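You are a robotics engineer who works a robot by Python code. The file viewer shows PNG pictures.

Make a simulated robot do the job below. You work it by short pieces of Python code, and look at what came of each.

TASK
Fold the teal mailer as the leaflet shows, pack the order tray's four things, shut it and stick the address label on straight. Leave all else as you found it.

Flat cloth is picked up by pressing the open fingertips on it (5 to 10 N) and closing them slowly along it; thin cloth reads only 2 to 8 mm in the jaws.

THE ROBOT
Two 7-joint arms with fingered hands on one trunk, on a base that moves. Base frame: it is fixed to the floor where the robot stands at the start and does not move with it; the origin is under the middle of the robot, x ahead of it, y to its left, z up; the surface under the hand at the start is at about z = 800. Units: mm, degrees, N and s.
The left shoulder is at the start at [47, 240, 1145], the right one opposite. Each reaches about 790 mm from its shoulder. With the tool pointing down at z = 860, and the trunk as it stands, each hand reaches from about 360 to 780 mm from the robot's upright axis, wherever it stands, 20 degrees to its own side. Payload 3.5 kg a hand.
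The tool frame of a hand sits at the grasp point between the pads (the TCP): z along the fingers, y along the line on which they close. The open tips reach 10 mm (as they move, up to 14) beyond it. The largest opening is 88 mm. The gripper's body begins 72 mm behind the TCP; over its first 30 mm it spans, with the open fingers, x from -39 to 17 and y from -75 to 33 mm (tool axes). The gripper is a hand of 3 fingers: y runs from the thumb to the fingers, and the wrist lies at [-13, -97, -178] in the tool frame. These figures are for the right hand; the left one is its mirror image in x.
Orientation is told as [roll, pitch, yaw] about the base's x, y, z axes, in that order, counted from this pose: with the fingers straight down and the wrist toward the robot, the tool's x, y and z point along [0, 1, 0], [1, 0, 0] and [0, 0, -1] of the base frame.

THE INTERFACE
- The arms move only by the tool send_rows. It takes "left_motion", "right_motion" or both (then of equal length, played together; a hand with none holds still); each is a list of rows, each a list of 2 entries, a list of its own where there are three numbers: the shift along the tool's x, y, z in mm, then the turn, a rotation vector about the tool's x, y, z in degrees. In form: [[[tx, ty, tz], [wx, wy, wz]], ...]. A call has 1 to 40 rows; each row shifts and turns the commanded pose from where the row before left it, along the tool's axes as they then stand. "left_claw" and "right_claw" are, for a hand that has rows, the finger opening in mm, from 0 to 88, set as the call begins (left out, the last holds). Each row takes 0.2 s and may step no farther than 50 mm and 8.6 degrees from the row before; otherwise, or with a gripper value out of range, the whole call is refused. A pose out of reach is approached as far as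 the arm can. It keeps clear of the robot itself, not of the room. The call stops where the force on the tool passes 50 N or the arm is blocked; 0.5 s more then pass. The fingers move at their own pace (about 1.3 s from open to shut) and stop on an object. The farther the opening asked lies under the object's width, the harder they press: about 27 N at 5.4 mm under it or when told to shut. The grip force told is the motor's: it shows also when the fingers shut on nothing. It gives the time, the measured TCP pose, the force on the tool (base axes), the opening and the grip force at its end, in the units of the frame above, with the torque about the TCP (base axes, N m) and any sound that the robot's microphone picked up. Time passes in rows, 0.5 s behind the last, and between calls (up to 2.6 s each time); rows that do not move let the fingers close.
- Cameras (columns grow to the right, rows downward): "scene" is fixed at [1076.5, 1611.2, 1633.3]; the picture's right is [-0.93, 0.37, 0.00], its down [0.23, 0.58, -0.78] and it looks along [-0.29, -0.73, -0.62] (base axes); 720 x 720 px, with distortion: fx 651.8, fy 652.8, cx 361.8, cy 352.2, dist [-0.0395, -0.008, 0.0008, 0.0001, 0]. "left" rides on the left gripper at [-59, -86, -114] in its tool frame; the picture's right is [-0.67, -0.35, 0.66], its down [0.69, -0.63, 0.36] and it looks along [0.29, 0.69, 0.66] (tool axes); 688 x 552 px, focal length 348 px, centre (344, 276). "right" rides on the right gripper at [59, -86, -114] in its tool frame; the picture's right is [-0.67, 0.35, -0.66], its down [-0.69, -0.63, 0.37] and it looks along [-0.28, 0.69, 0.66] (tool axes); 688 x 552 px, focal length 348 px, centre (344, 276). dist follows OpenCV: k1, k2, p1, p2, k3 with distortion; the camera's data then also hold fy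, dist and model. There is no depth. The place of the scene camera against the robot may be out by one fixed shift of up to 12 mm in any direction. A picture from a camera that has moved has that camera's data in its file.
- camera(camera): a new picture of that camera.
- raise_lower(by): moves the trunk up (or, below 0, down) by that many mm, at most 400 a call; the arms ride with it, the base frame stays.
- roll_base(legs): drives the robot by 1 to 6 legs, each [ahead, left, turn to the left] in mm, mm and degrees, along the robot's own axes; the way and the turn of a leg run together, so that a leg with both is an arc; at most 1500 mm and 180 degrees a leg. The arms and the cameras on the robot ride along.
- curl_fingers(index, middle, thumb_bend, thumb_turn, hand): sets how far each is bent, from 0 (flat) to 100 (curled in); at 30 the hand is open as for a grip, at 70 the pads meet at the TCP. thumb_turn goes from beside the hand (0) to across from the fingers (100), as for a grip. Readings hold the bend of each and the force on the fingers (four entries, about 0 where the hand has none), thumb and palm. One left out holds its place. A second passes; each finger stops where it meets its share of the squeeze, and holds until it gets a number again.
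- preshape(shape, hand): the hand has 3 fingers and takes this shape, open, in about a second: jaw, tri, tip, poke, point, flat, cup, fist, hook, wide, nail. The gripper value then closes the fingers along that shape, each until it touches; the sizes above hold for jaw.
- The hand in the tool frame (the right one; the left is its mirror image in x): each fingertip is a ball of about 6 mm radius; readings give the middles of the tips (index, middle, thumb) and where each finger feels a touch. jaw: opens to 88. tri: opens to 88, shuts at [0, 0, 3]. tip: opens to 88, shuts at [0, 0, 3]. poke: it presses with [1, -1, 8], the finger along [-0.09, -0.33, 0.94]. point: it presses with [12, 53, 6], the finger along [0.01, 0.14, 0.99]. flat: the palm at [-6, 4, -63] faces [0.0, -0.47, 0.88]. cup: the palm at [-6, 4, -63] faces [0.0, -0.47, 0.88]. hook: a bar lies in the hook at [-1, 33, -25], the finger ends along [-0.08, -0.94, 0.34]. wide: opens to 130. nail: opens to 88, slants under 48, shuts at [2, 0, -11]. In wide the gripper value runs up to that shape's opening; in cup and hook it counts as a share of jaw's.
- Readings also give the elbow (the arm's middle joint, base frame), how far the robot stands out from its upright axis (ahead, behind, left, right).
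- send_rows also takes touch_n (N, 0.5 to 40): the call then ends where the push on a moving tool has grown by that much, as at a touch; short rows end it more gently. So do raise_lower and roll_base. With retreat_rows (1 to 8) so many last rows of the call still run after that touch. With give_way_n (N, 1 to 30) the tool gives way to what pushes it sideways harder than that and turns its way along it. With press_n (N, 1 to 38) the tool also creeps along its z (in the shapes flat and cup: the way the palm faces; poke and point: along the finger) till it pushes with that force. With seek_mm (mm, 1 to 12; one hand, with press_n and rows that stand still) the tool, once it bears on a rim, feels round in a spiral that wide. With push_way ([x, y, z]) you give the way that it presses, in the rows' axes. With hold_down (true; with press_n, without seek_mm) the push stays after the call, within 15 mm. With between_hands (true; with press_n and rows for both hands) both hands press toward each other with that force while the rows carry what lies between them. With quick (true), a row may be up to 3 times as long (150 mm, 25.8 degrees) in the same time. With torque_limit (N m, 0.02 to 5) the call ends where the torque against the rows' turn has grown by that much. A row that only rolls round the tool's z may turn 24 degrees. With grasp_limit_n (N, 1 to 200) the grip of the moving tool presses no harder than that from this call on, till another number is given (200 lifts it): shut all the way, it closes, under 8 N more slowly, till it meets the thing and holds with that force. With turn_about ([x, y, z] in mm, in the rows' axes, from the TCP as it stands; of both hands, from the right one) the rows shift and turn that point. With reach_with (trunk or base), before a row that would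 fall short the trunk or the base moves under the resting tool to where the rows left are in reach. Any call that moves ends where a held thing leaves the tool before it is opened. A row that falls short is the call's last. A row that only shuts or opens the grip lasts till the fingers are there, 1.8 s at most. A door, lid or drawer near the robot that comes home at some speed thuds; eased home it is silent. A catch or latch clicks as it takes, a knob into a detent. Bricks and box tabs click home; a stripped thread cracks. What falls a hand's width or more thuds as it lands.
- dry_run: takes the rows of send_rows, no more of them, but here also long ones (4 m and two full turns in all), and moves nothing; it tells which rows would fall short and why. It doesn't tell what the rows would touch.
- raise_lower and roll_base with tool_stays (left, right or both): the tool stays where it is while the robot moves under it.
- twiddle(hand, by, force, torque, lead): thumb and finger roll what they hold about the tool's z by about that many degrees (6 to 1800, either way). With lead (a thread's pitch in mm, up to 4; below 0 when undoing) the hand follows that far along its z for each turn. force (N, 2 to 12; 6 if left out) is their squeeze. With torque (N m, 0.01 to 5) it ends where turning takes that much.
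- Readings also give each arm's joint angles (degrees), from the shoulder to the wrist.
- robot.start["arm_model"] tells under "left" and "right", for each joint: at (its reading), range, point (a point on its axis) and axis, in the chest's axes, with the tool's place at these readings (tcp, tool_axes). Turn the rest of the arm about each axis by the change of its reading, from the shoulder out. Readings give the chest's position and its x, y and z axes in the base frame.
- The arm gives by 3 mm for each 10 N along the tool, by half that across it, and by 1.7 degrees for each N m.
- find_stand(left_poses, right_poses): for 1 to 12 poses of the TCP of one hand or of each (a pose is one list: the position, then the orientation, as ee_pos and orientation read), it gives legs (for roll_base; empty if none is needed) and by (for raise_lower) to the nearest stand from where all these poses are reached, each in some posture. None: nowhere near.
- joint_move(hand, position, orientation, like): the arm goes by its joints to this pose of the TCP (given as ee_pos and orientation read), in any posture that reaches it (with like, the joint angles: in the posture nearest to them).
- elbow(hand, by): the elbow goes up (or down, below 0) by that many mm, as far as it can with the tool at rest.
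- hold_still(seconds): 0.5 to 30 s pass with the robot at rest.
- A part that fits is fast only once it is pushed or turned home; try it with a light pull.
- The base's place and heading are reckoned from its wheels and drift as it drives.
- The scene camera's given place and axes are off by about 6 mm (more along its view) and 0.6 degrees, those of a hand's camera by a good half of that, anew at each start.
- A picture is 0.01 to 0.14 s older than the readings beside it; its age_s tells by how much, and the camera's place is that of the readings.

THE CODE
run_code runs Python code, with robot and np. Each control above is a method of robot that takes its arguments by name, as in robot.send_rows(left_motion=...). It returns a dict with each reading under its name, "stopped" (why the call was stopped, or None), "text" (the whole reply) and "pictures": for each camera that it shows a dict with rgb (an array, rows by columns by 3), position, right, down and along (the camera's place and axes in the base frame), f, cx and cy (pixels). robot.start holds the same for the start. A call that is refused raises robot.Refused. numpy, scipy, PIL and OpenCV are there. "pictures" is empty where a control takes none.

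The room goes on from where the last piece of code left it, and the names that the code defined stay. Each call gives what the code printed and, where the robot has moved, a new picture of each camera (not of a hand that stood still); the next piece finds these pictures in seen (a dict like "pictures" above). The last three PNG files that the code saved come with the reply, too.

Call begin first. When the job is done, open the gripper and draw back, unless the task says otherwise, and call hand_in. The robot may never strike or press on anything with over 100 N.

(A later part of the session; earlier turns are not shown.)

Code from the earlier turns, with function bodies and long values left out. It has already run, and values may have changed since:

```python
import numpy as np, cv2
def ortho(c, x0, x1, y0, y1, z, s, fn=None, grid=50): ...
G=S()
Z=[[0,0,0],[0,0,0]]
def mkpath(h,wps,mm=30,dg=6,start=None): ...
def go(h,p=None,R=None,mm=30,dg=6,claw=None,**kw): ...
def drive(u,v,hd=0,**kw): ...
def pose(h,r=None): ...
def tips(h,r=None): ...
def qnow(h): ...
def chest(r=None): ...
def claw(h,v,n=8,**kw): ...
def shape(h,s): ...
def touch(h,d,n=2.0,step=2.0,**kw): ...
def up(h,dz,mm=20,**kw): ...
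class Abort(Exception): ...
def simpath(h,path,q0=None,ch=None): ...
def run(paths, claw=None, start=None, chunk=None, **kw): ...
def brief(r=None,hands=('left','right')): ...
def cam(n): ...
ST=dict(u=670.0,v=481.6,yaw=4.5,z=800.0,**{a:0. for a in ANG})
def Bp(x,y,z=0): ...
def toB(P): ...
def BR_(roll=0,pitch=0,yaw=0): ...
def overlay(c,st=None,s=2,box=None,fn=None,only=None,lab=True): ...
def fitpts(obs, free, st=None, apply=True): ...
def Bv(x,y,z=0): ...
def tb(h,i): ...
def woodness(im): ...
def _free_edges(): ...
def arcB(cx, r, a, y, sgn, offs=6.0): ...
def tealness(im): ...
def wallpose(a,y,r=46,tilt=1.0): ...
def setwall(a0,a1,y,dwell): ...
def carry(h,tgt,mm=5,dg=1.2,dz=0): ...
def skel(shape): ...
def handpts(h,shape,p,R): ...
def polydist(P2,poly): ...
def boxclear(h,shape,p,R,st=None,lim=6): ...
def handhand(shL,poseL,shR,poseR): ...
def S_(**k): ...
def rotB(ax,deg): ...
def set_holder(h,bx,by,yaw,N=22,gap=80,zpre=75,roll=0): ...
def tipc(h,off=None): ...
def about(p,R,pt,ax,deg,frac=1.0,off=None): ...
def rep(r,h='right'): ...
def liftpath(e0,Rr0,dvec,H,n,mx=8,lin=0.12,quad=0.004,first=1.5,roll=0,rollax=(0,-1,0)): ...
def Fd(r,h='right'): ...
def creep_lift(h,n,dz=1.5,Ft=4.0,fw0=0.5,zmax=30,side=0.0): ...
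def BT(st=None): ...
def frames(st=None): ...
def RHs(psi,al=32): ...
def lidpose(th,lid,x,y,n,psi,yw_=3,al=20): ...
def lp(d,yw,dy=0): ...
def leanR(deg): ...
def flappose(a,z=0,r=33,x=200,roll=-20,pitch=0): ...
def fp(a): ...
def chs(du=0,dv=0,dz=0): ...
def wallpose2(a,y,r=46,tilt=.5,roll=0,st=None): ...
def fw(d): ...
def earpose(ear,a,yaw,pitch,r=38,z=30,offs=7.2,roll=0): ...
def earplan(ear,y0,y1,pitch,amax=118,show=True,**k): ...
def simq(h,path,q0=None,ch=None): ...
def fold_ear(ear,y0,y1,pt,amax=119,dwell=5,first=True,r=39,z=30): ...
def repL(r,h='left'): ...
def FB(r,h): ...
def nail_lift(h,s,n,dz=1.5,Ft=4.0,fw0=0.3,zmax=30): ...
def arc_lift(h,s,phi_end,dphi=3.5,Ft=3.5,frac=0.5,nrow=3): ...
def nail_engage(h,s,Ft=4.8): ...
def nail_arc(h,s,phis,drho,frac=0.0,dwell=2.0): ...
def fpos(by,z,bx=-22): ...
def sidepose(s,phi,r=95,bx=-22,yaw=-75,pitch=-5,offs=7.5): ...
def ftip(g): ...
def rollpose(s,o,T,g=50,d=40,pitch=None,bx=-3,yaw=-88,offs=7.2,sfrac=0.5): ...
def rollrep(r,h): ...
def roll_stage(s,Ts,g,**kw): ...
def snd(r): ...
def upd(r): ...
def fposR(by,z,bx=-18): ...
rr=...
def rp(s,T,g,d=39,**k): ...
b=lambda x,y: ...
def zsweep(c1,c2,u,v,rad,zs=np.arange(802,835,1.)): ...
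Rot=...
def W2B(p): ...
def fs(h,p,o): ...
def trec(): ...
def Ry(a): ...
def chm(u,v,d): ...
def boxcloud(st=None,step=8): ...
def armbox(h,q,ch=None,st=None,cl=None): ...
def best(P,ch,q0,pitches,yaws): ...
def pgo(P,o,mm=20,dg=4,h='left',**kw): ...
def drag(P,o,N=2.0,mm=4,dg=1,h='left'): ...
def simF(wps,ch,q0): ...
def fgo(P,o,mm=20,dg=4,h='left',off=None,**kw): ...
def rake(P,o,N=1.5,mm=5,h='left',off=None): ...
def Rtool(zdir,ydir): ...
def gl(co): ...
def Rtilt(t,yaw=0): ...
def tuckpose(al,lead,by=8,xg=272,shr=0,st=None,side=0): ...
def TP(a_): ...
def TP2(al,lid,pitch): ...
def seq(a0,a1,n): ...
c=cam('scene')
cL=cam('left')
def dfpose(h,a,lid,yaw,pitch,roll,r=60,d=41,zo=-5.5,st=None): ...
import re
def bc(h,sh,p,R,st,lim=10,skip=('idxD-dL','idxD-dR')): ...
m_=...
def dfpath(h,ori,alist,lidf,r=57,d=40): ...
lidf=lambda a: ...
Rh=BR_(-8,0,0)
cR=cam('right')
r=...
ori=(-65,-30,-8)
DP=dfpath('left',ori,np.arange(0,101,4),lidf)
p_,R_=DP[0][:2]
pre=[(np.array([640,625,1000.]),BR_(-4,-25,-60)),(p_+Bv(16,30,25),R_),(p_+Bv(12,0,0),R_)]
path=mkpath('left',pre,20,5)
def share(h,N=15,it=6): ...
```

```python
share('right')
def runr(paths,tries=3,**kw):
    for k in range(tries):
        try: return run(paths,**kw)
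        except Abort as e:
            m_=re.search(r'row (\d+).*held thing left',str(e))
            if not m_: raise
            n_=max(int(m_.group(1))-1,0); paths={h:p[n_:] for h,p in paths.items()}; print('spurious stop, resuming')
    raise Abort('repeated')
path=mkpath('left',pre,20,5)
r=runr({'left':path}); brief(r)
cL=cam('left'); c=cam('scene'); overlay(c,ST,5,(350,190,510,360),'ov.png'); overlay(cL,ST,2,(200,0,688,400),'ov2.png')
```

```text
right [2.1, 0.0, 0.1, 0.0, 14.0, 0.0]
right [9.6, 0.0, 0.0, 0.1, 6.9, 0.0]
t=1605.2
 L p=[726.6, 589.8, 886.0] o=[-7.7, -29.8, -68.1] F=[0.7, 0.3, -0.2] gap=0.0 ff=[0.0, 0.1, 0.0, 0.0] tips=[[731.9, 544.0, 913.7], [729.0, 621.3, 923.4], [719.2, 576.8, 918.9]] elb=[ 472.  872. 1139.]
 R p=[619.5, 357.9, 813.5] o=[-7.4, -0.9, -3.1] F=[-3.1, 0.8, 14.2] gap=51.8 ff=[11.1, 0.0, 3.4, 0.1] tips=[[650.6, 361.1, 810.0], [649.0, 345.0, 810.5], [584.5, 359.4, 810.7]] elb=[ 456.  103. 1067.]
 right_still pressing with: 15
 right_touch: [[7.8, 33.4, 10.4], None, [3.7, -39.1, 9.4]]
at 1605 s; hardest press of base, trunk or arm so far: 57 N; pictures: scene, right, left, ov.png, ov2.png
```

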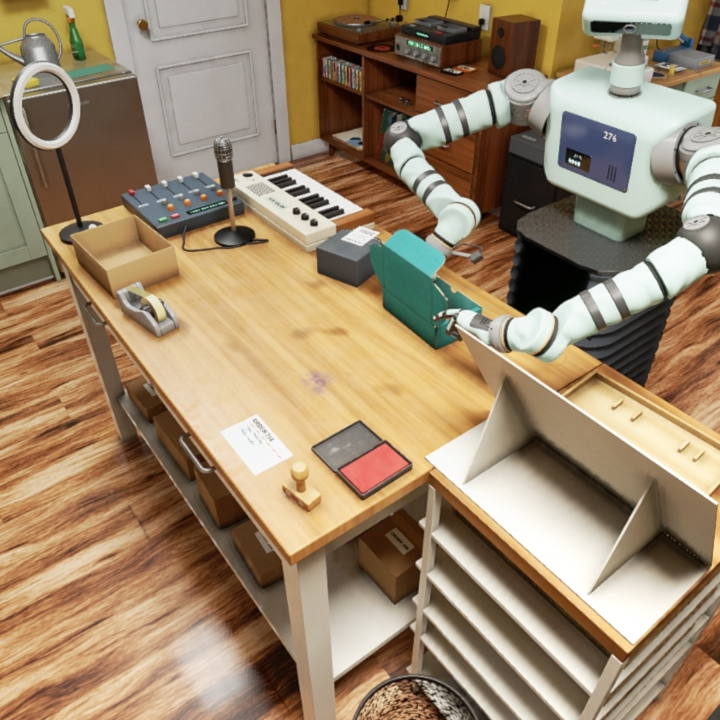

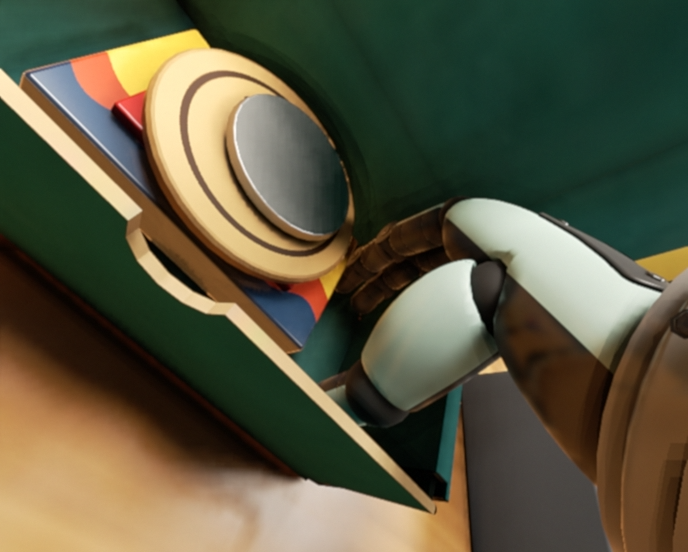

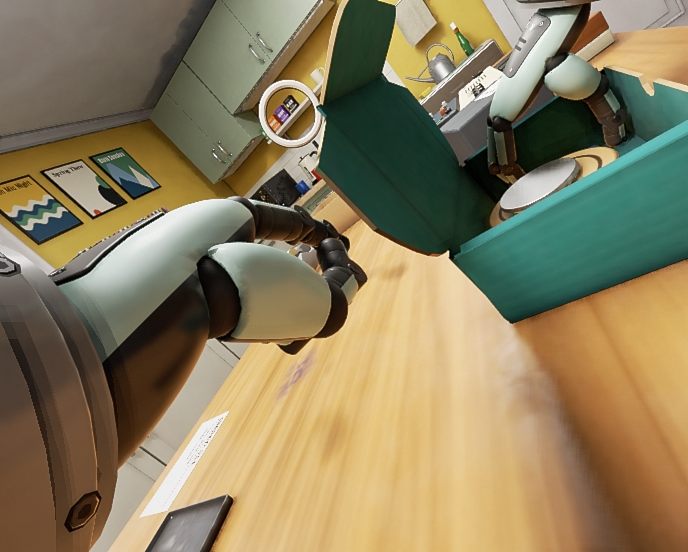

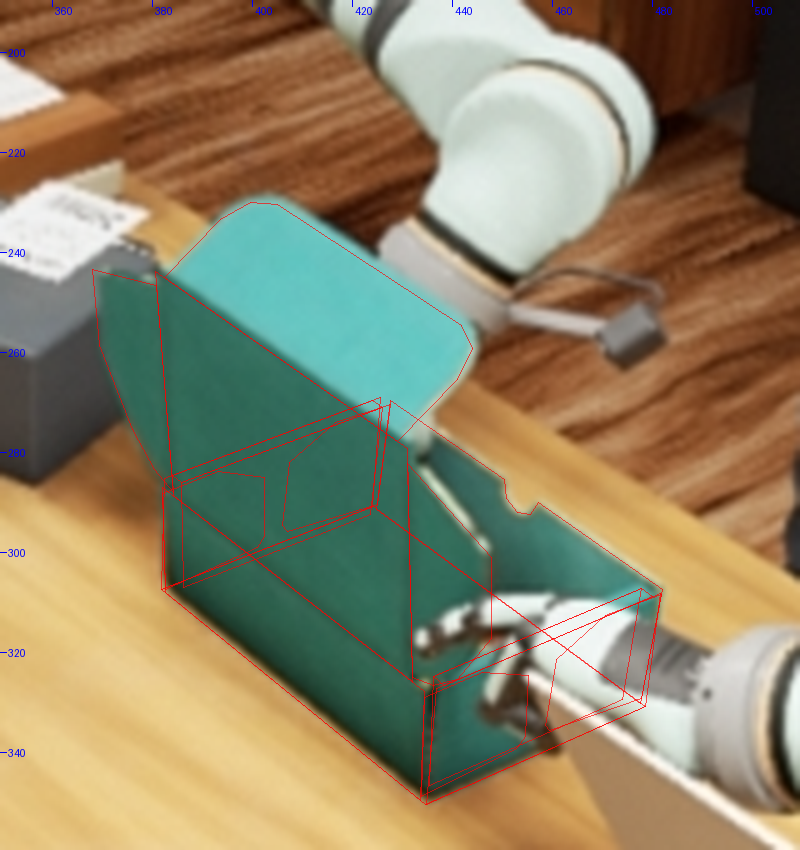

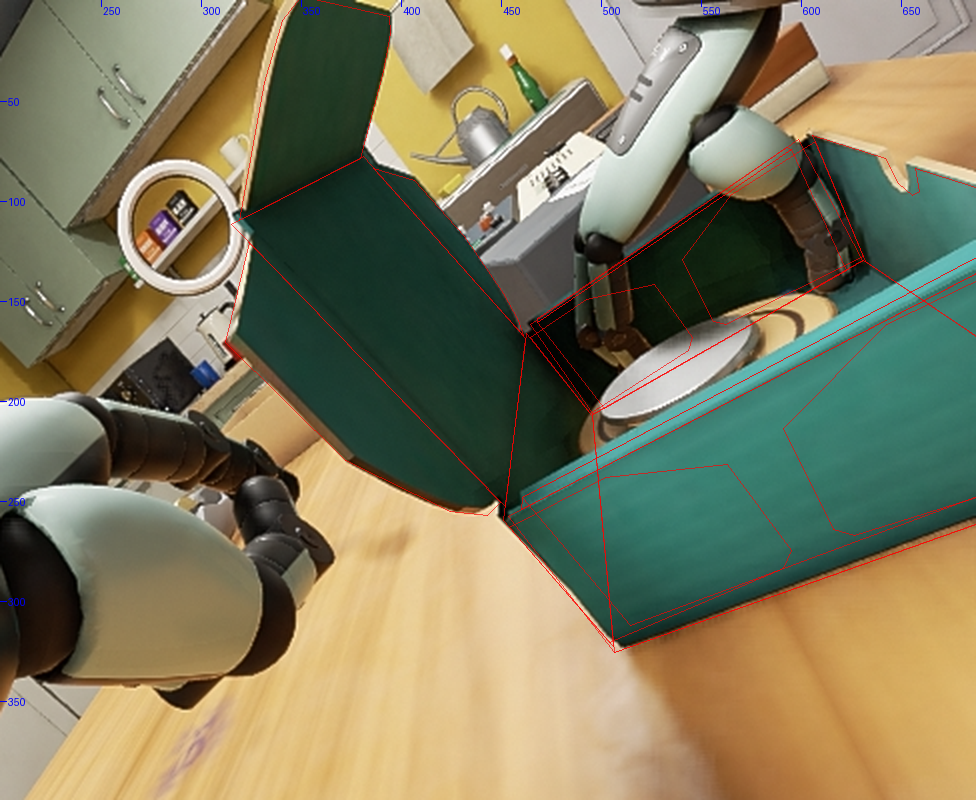

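```python
PL=[d[:2] for d in DP]
r=runr({'left':mkpath('left',[PL[0]],4,2)+PL[1:12]}); brief(r)
cL=cam('left'); c=cam('scene'); overlay(c,DP[11][2],5,(350,190,510,360),'ov.png'); overlay(cL,DP[11][2],2,(200,0,688,400),'ov2.png')
```

```text
t=1608.7
 L p=[672.3, 583.7, 884.5] o=[-8.2, -30.2, -67.5] F=[2.1, 2.3, 0.4] gap=80.8 ff=[2.9, 0.0, 0.0, 0.1] tips=[[678.9, 539.1, 911.4], [674.7, 615.5, 921.6], [665.2, 570.9, 917.5]] elb=[ 451.  907. 1142.]
 R p=[620.2, 358.4, 813.2] o=[-7.6, -0.4, -3.1] F=[0.6, 0.6, 15.1] gap=47.1 ff=[8.0, 0.0, 7.5, 0.1] tips=[[650.3, 361.0, 809.7], [649.7, 345.5, 810.0], [591.2, 358.4, 809.9]] elb=[ 460.  101. 1071.]
 left_touch: [[-15.0, 54.6, 4.1], None, None]
 right_still pressing with: 15
 right_touch: [[7.8, 31.7, 10.1], None, [3.4, -32.2, 9.4]]
at 1609 s; hardest press of base, trunk or arm so far: 57 N; pictures: scene, right, left, ov.png, ov2.png
```

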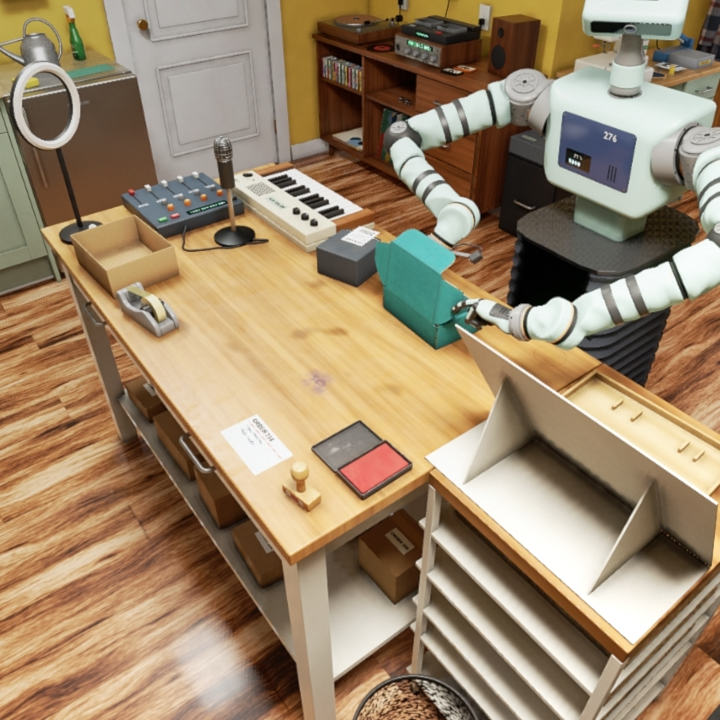

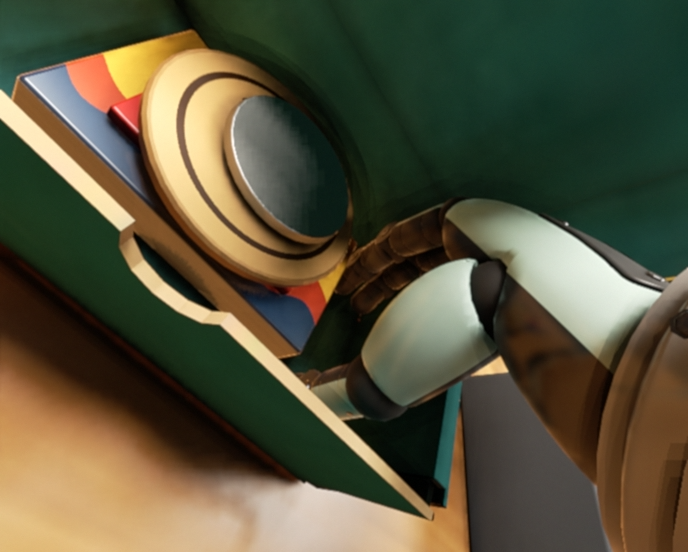

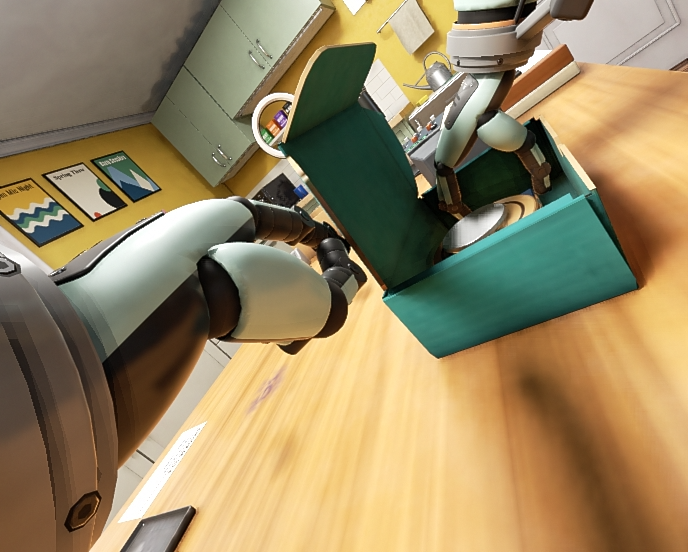

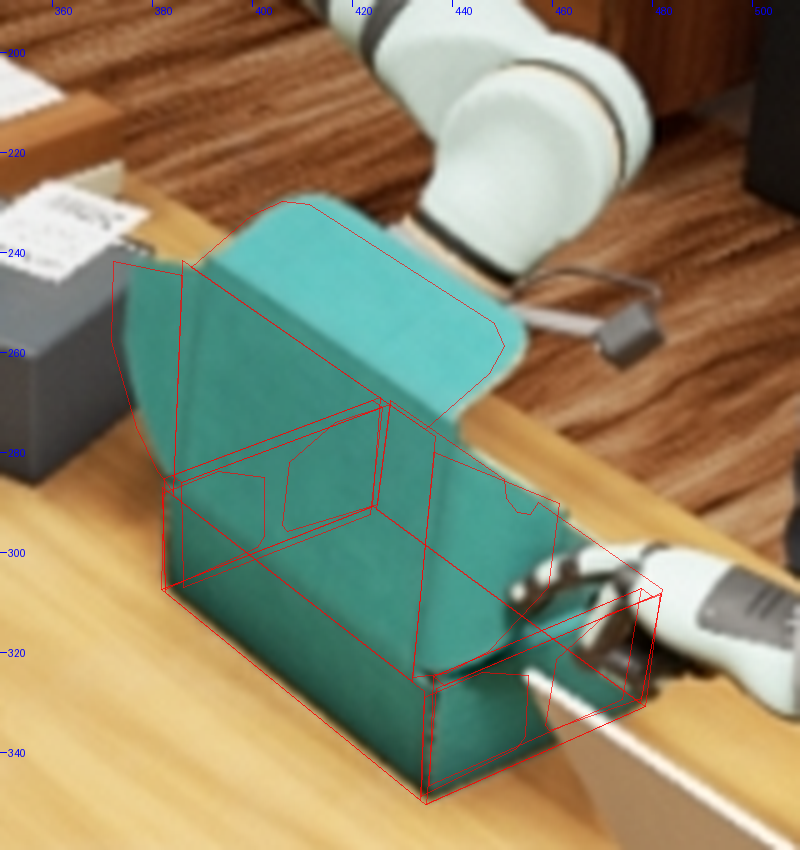

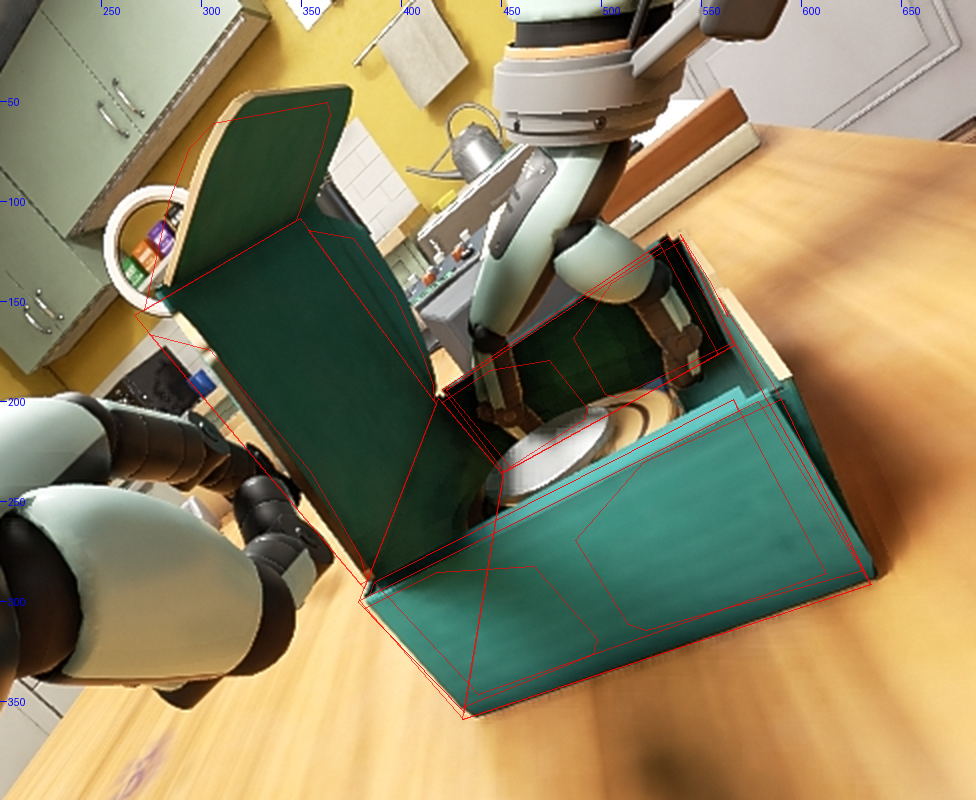

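```python
r=runr({'left':PL[12:]+[PL[-1]]*3}); brief(r,('left',))
cL=cam('left'); c=cam('scene'); overlay(c,DP[-1][2],5,(350,190,510,360),'ov.png')
p_,R_=pose('left')
r=runr({'left':mkpath('left',[(p_+Bv(0,45,0),R_),(p_+Bv(-25,85,30),R_)],10,5)})
ST.update(dL=70,lid=0)
cL=cam('left'); overlay(cL,ST,2,(200,0,688,400),'ov2.png')
```

```text
t=1612.6
 L p=[657.0, 549.2, 887.7] o=[-7.9, -30.1, -68.1] F=[0.4, 2.4, -0.8] gap=0.0 ff=[2.1, 0.0, 0.1, 0.0] tips=[[662.9, 502.3, 915.2], [659.4, 580.9, 924.9], [649.6, 536.4, 920.6]] elb=[ 454.  900. 1139.]
 left_mean force: [-0.34, 2.78, 0.01]
 left_touch: [[-9.8, 59.7, 3.8], None, None]
 right_mean force: [-2.72, -0.75, 15.2]
 right_still pressing with: 15
 right_touch: [[8.9, 33.1, 9.9], None, [2.6, -33.4, 10.3]]
at 1615 s; hardest press of base, trunk or arm so far: 57 N; pictures: scene, left, ov.png, ov2.png
```

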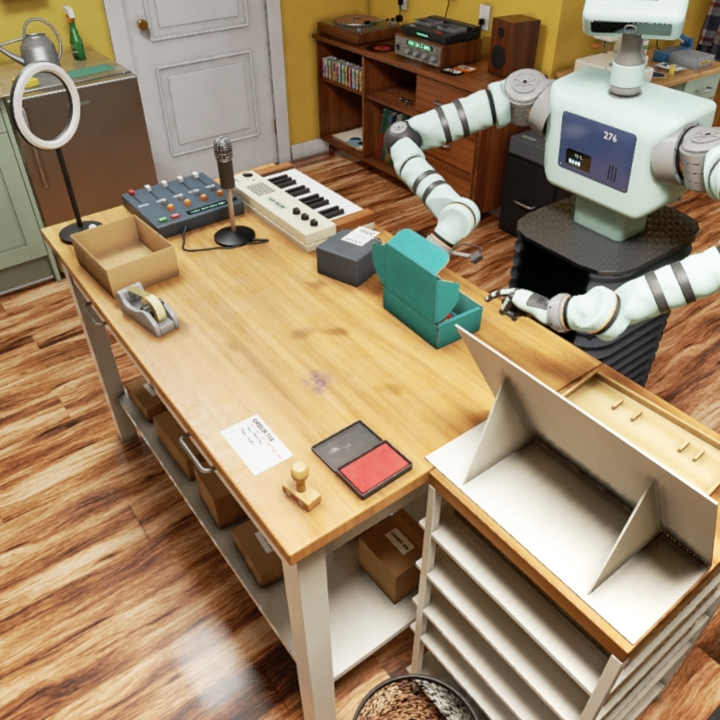

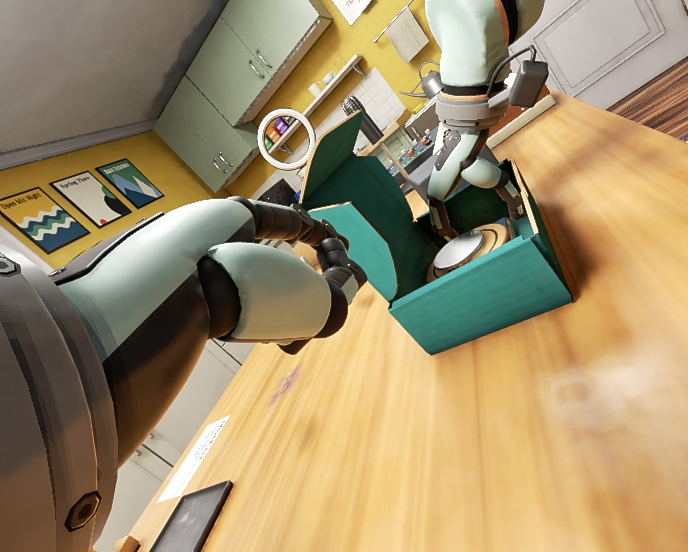

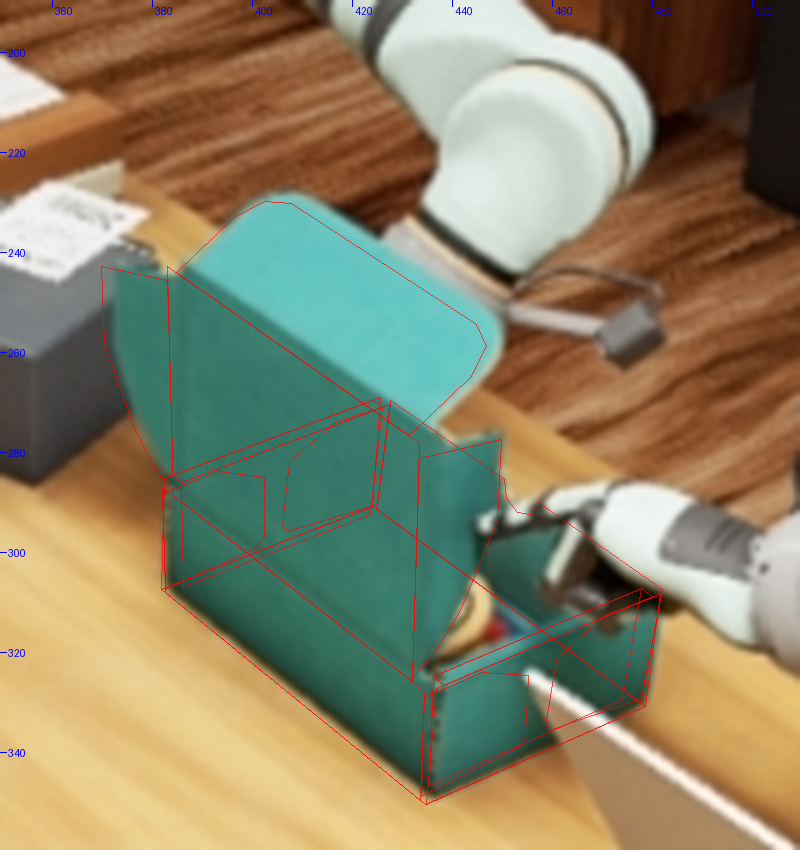

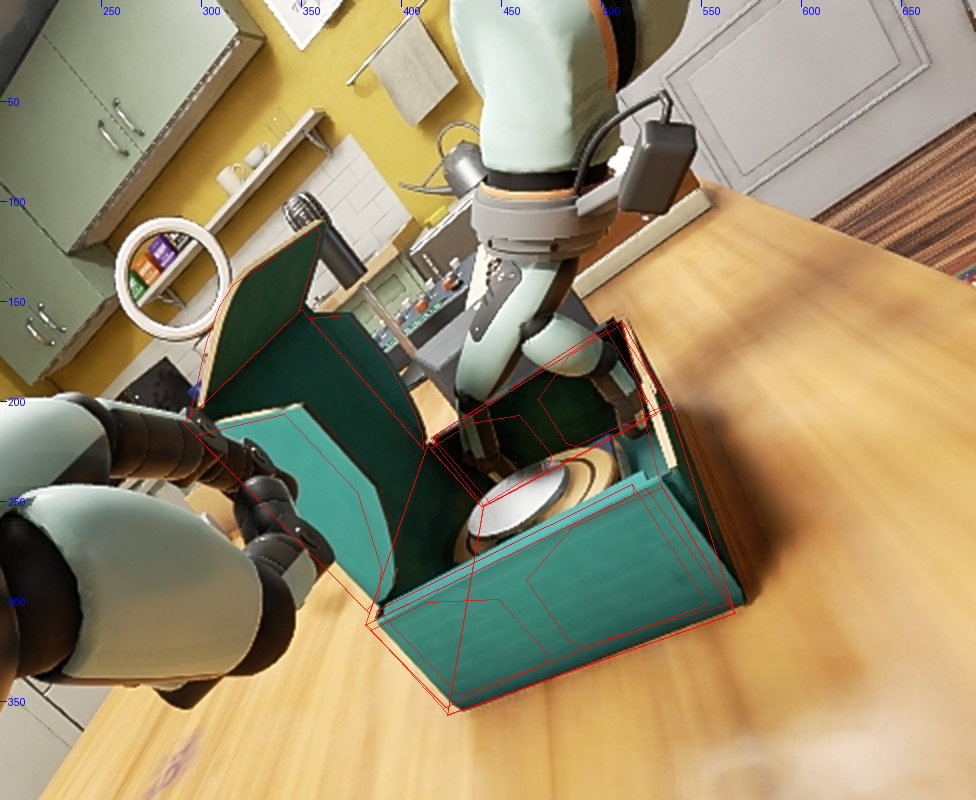

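```python
r=up('right',100,mm=12)
r=go('right',Bp(-50,-150,170),BR_(0,-12,45),mm=25)
r=go('left',Bp(-45,170,160),BR_(0,-12,-35),mm=25); r=shape('left','jaw'); r=claw('left',50,3); r=shape('right','point')
r=drive(140,385,tool_stays='both'); brief(r); print(qnow('left').round(),qnow('right').round())
cL=cam('left'); cR=cam('right'); ST.update(dL=75); overlay(cL,ST,2,(280,0,688,400),'ov.png'); overlay(cR,ST,2,(0,0,450,400),'ov2.png')
```

```text
base [ 1.35437518e+02  3.83970739e+02 -2.00000000e-01] None
t=1630.8
 L p=[597.4, 598.6, 961.5] o=[-0.1, -11.9, -38.1] F=[-0.6, -0.8, -0.2] gap=50.2 ff=[0.0, 0.0, 0.1, 0.0] tips=[[618.5, 575.6, 963.3], [626.7, 587.2, 964.1], [573.7, 617.6, 951.8]] elb=[ 341.  866. 1279.]
 R p=[577.7, 277.3, 969.1] o=[-0.1, -12.0, 42.0] F=[-0.1, 0.1, 0.8] gap=0.1 ff=[0.0, 0.1, 0.0, 0.0] tips=[[608.5, 319.9, 979.9], [571.5, 260.8, 1014.5], [582.7, 302.2, 996.9]] elb=[ 387.  -88. 1153.]
[ 114.   87. -126.  129.   38.  -18.   74.] [ 69.  72. -65. 134.  63. -56.  64.]
at 1631 s; hardest press of base, trunk or arm so far: 57 N; pictures: scene, right, left, ov.png, ov2.png
```

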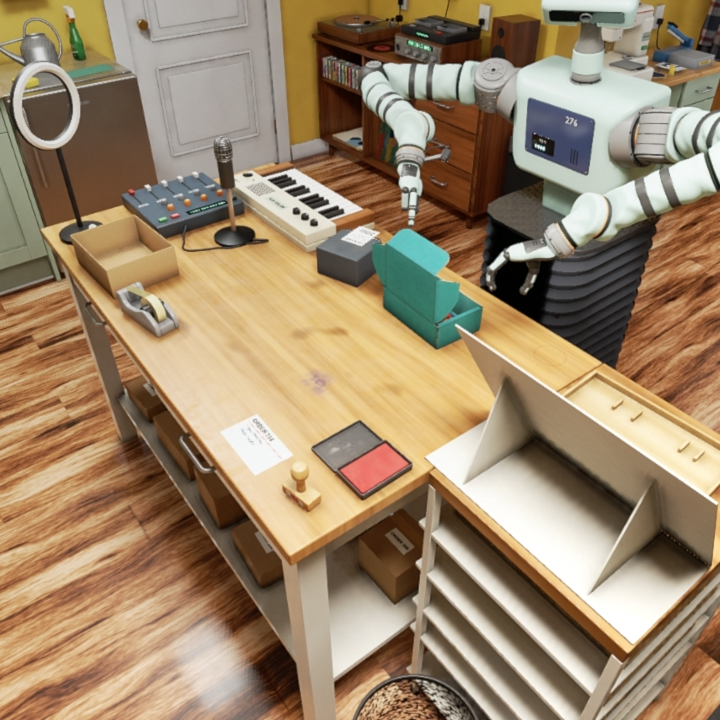

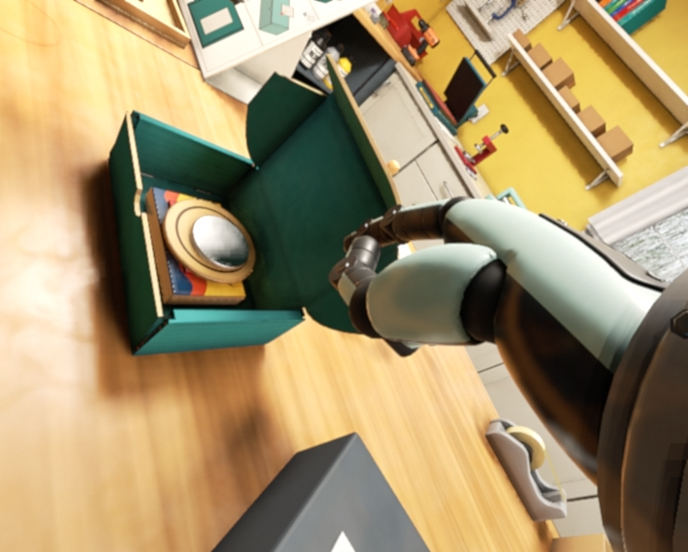

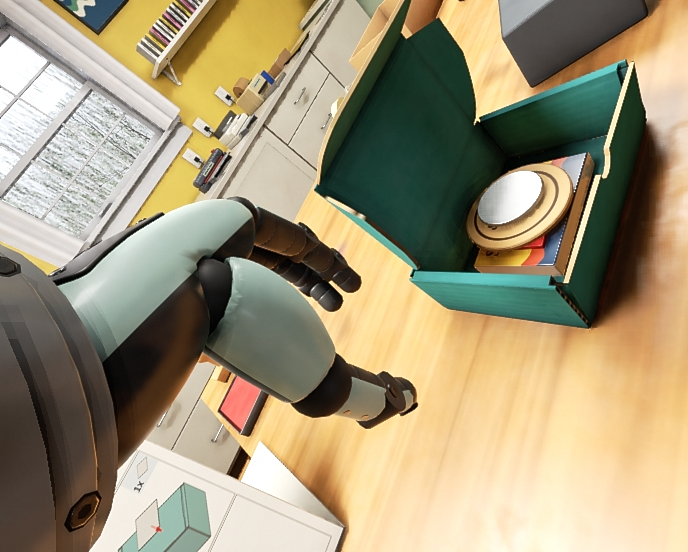

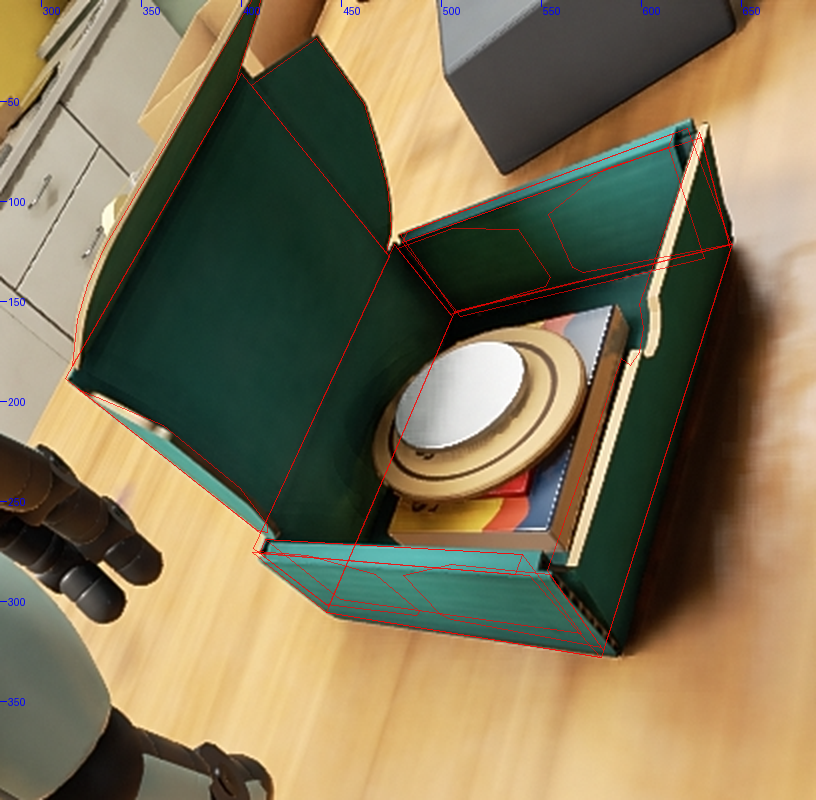

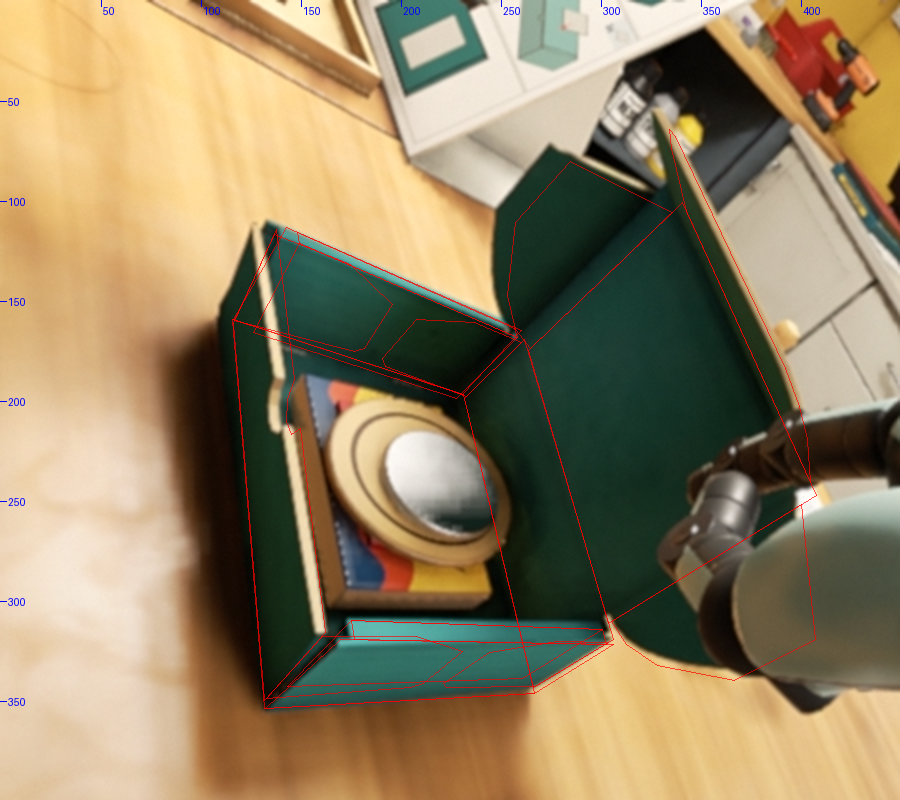

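```python
ob=[(cL,'base',-60.5,94,589.5,328),(cL,'base',60.5,94,445,307.5),(cL,'base',-60.5,-94,646,120),(cL,'F',-118.4,91.2,566,282),(cL,'F',-118.4,-91.2,632,61),(cL,'lid',232.5,82.7,314,189),(cL,'dR',209.5,-132.3,439,17.5),(cL,'lid',232.5,-82.7,400.5,33),
    (cR,'base',-60.5,-94,132,354),(cR,'base',60.5,-94,264,343),(cR,'F',-118.4,91.2,127.5,110),(cR,'F',-118.4,-91.2,159,316),(cR,'dL',209.5,132.3,274.5,71.5),(cR,'dL',170.7,132.3,247.5,104)]
print(fitpts(ob,['u','v','yaw','lid','dL','F'],apply=True)); cl=boxcloud()
for ro in (6,10):
    for bx in (-12,-16):
        print(ro,bx,boxclear('left','jaw50',Bp(bx,68,11),BR_(ro,-1,0),ST,9))
q=qnow('left'); Rh=BR_(8,-1,0)
pathL=mkpath('left',[(Bp(-45,90,120),Rh),(Bp(-15,68,75),Rh),(Bp(-15,68,11),Rh)],15,6); s_=simpath('left',pathL); print(s_,armbox('left',s_['q'],chest(),cl=cl))
print([ (toB(pp).round().tolist(),boxclear('left','jaw50',pp,RR,ST,5)) for pp,RR in pathL[:-3] if boxclear('left','jaw50',pp,RR,ST,5)])
lidf=lambda a: np.interp(a,[0,25,70,100],[ST['lid'],8,4,3])
for ori in ((-65,-30,-8),(-65,-22,-12)):
    DP=dfpath('right',ori,np.arange(0,101,4),lidf); p_,R_=DP[0][:2]
    pre=[(Bp(0,-205,190),BR_(4,-20,60)),(p_+Bv(14,-28,45),R_),(p_+Bv(12,0,0),R_)]
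    path=mkpath('right',pre,20,5); print(ori,simpath('right',path+[d[:2] for d in DP]),[boxclear('right','point',pp,RR,ST,6) for pp,RR in path if boxclear('right','point',pp,RR,ST,6)])
    hp=handpts('right','point',p_,R_); print(type(hp))
```

```text
{'u': 631.2, 'v': 425.4, 'yaw': -1.4, 'lid': 2.2, 'dL': 68.3, 'F': 84.9} res [ 0.2  0.5  1.3  1.1  0.3  0.6  0.4  2.1  1.2  2.4  2.6  0.4 -0.1  1.4
  2.2  1.9 -0.4  0.9  2.   1.   0.7  1.5  0.2  1.6  0.4  0.3  1.5  0. ]
{'u': 631.2, 'v': 425.4, 'yaw': -1.4, 'lid': 2.2, 'dL': 68.3, 'F': 84.9}
6 -12 thD-base:2i idxD-base:2i midD-base:3i thM-F:8i thB-F:9i midD-eBL:7i midM-eBL:7i midP-eBL:9i midP-sL:6i midD-iL:3o midM-iL:4o midP-iL:5o thD-table:4
6 -16 thD-base:2i idxD-base:2i midD-base:3i thM-F:4i thB-F:5i thD-F:5i midD-eBL:7i midM-eBL:7i midP-eBL:9i midP-sL:6i midD-iL:3o midM-iL:4o midP-iL:5o thD-table:4
10 -12 idxD-base:2i thD-base:2i midD-base:4i thM-F:8i thB-F:9i midD-eBL:7i midM-eBL:8i midD-iL:3o midM-iL:5o midP-iL:7o idxD-table:3
10 -16 idxD-base:2i thD-base:2i midD-base:4i thM-F:4i thB-F:5i thD-F:5i midD-eBL:7i midM-eBL:8i midD-iL:3o midM-iL:5o midP-iL:7o idxD-table:3
{'clear': (73, 'palm', 'table'), 'err': 0.1, 'margin': 10, 'elbow_z': 1179, 'q': array([  97.,   39., -116.,  110.,   59.,  -78.,  135.])} (26, 'palm')
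[([-15.0, 68.0, 62.0], 'midD-sL:3o midD-iL:3o'), ([-15.0, 68.0, 49.0], 'midD-sL:4i midM-sL:5o midD-iL:3o midM-iL:5o')]
(-65, -30, -8) {'clear': (29, 'flange', 'printer'), 'err': 0.1, 'margin': 14, 'elbow_z': 1042, 'q': array([ 52.,  58., -59.,  97., 134., -28., -50.])} []
<class 'tuple'>
(-65, -22, -12) {'clear': (48, 'flange', 'printer'), 'err': 0.1, 'margin': 14, 'elbow_z': 1071, 'q': array([ 61.,  59., -66.,  96., 132., -34., -37.])} []
<class 'tuple'>
at 1631 s; hardest press of base, trunk or arm so far: 57 N; pictures: none, as the robot has not moved
```

```python
ori=(-65,-23,-12); DP=dfpath('right',ori,np.arange(0,105,4),lidf); p_,R_=DP[0][:2]
hp=handpts('right','point',p_,R_); P_=np.array(hp[0]); rr=np.array(hp[1]); m_=P_[:,1]<245; print((P_[m_,2]-rr[m_]).min())
pathL=mkpath('left',[(Bp(-45,90,120),Rh),(Bp(-13,68,75),Rh)],20,6); r=run({'left':pathL})
cL=cam('left'); ortho(cL,560,710,320,540,818,4,'o1.png',grid=20); overlay(cL,ST,2,(200,100,688,552),'ov.png'); print(pose('left')[0],tips('left').round(1))
```

```text
Traceback (most recent call last):
  File "code263", line 2, in <module>
    hp=handpts('right','point',p_,R_); P_=np.array(hp[0]); rr=np.array(hp[1]); m_=P_[:,1]<245; print((P_[m_,2]-rr[m_]).min())
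                                                                                  ~~^^^^^
IndexError: too many indices for array: array is 1-dimensional, but 2 were indexed
at 1631 s; hardest press of base, trunk or arm so far: 57 N; pictures: none, as the robot has not moved
```

```python
print([np.shape(k) for k in hp])
P_=np.array([k for k in hp if np.ndim(k)==2][0]); m_=P_[:,1]<245; print(P_[m_,2].min())
pathL=mkpath('left',[(Bp(-45,90,120),Rh),(Bp(-13,68,75),Rh)],20,6); r=run({'left':pathL})
cL=cam('left'); ortho(cL,560,710,320,540,818,4,'o1.png',grid=20); overlay(cL,ST,2,(200,100,688,552),'ov.png'); print(pose('left')[0],tips('left').round(1))
```

```text
[(67,), (67, 3), (67,)]
915.0360064898248
[619.34661674 489.90441755 874.1       ] [[649.9 484.8 869.5]
 [649.6 498.8 872.4]
 [587.8 491.4 870.3]]
at 1634 s; hardest press of base, trunk or arm so far: 57 N; pictures: scene, left, o1.png, ov.png
```

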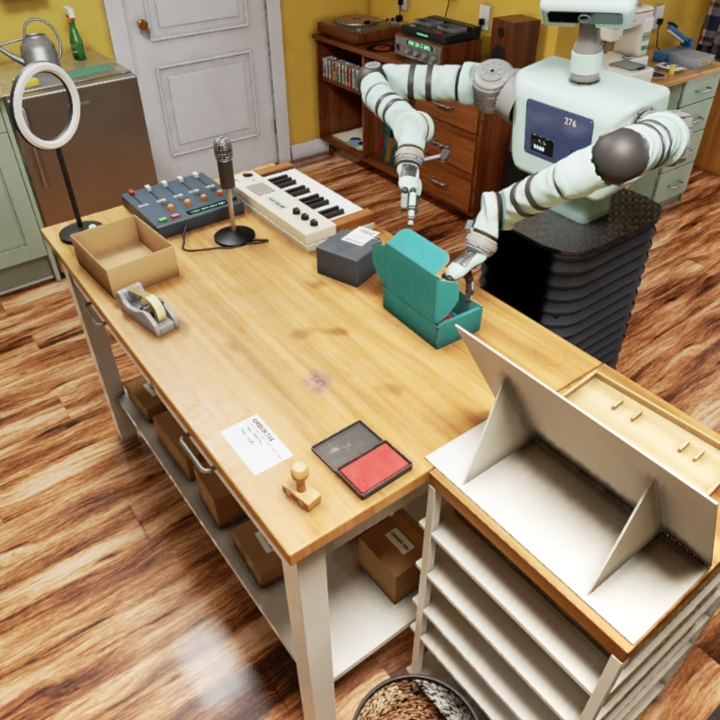

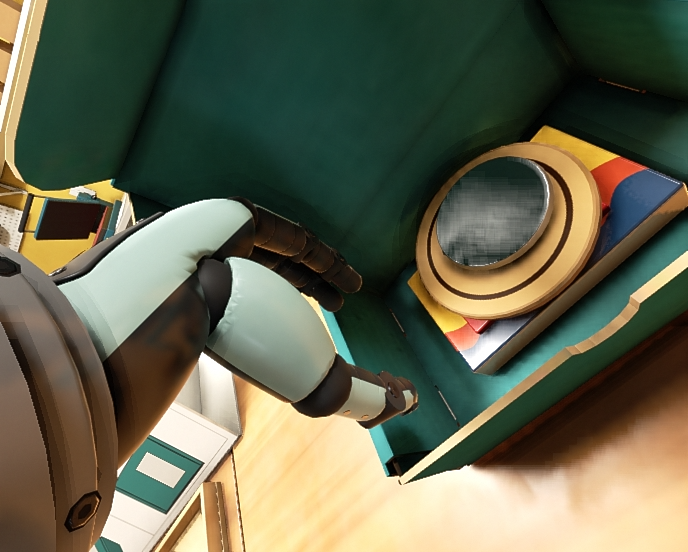

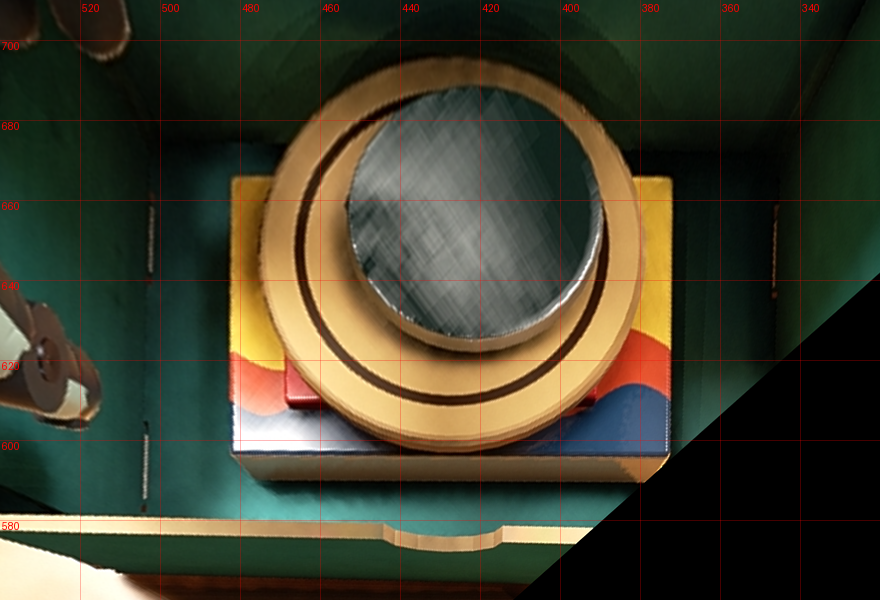

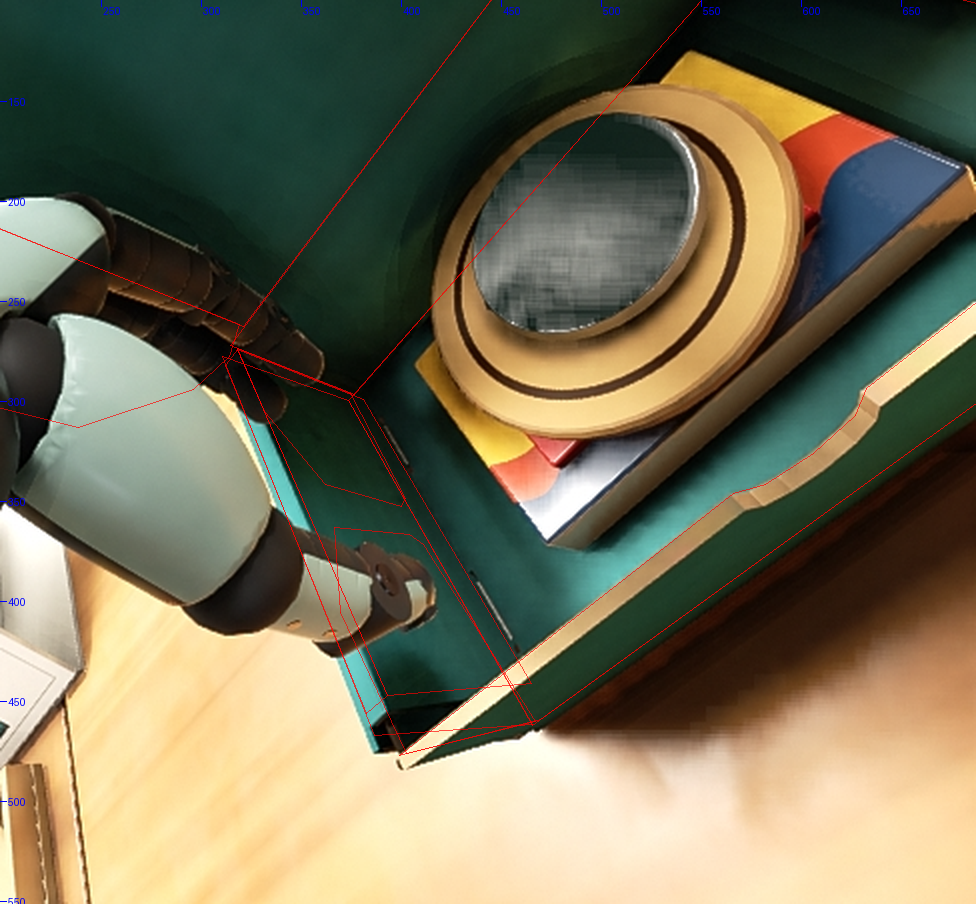

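```python
r=go('left',np.array([620,494.3,868.]),Rh,mm=4)
r=go('left',np.array([620,494.3,820.]),Rh,mm=8,touch_n=3); brief(r,('left',))
r=touch('left',[0,0,-14],3,1.5); brief(r,('left',))
p_,R_=pose('left')
r=upd(robot.send_rows(left_motion=[Z]*8,press_n=15,hold_down=True,push_way=[float(x) for x in R_.T@np.array([0,0,-1.])])); share('left')
p_,R_=DP[0][:2]
pre=[(Bp(0,-205,190),BR_(4,-20,60)),(p_+Bv(14,-28,45),R_),(p_+Bv(12,0,0),R_)]
r=runr({'right':mkpath('right',pre,20,5)}); brief(r)
cR=cam('right'); overlay(cR,ST,2,(0,0,488,400),'ov2.png')
```

```text
t=1637.0
 L p=[619.6, 494.6, 821.6] o=[8.1, -1.0, -1.5] F=[-0.2, 0.5, 0.3] gap=50.2 ff=[0.0, 0.1, 0.0, 0.1] tips=[[650.1, 489.4, 816.9], [650.8, 503.0, 819.8], [588.0, 496.2, 817.9]] elb=[ 502.  695. 1193.]
t=1639.0 STOP stopped in row 7 (left hand): the force on the tool changed by as much as was asked; the comman
 L p=[620.9, 494.3, 813.4] o=[8.2, -1.0, -1.4] F=[-0.7, 0.6, 2.0] gap=50.2 ff=[0.0, 0.0, 1.4, 0.0] tips=[[651.3, 489.1, 808.7], [652.0, 502.7, 811.6], [590.0, 495.0, 809.5]] elb=[ 498.  698. 1186.]
 left_touch: [None, None, [-2.7, -34.9, 10.2]]
left [4.4, 0.0, 0.0, 0.0, 10.4, 0.0]
left [4.4, 0.0, 0.0, 0.0, 10.3, 0.0]
left [6.6, 0.0, 0.1, 0.0, 6.2, 0.0]
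t=1648.9
 L p=[620.5, 492.9, 813.5] o=[7.6, -0.7, -1.3] F=[-0.2, 0.4, 14.6] gap=49.2 ff=[9.8, 0.0, 4.9, 0.0] tips=[[651.5, 487.6, 810.2], [651.6, 501.4, 811.5], [588.6, 493.2, 811.1]] elb=[ 498.  698. 1181.]
 R p=[701.6, 256.4, 890.3] o=[12.4, -22.8, 63.4] F=[1.1, 0.2, -0.5] gap=0.1 ff=[0.0, 0.0, 0.0, 0.0] tips=[[712.4, 304.6, 912.9], [707.8, 227.9, 929.3], [699.0, 273.1, 924.0]] elb=[ 419.  -34. 1065.]
 left_still pressing with: 15
 left_touch: [[-8.1, 32.7, 10.2], None, [-3.7, -36.1, 8.1]]
at 1649 s; hardest press of base, trunk or arm so far: 57 N; pictures: scene, right, left, ov2.png
```

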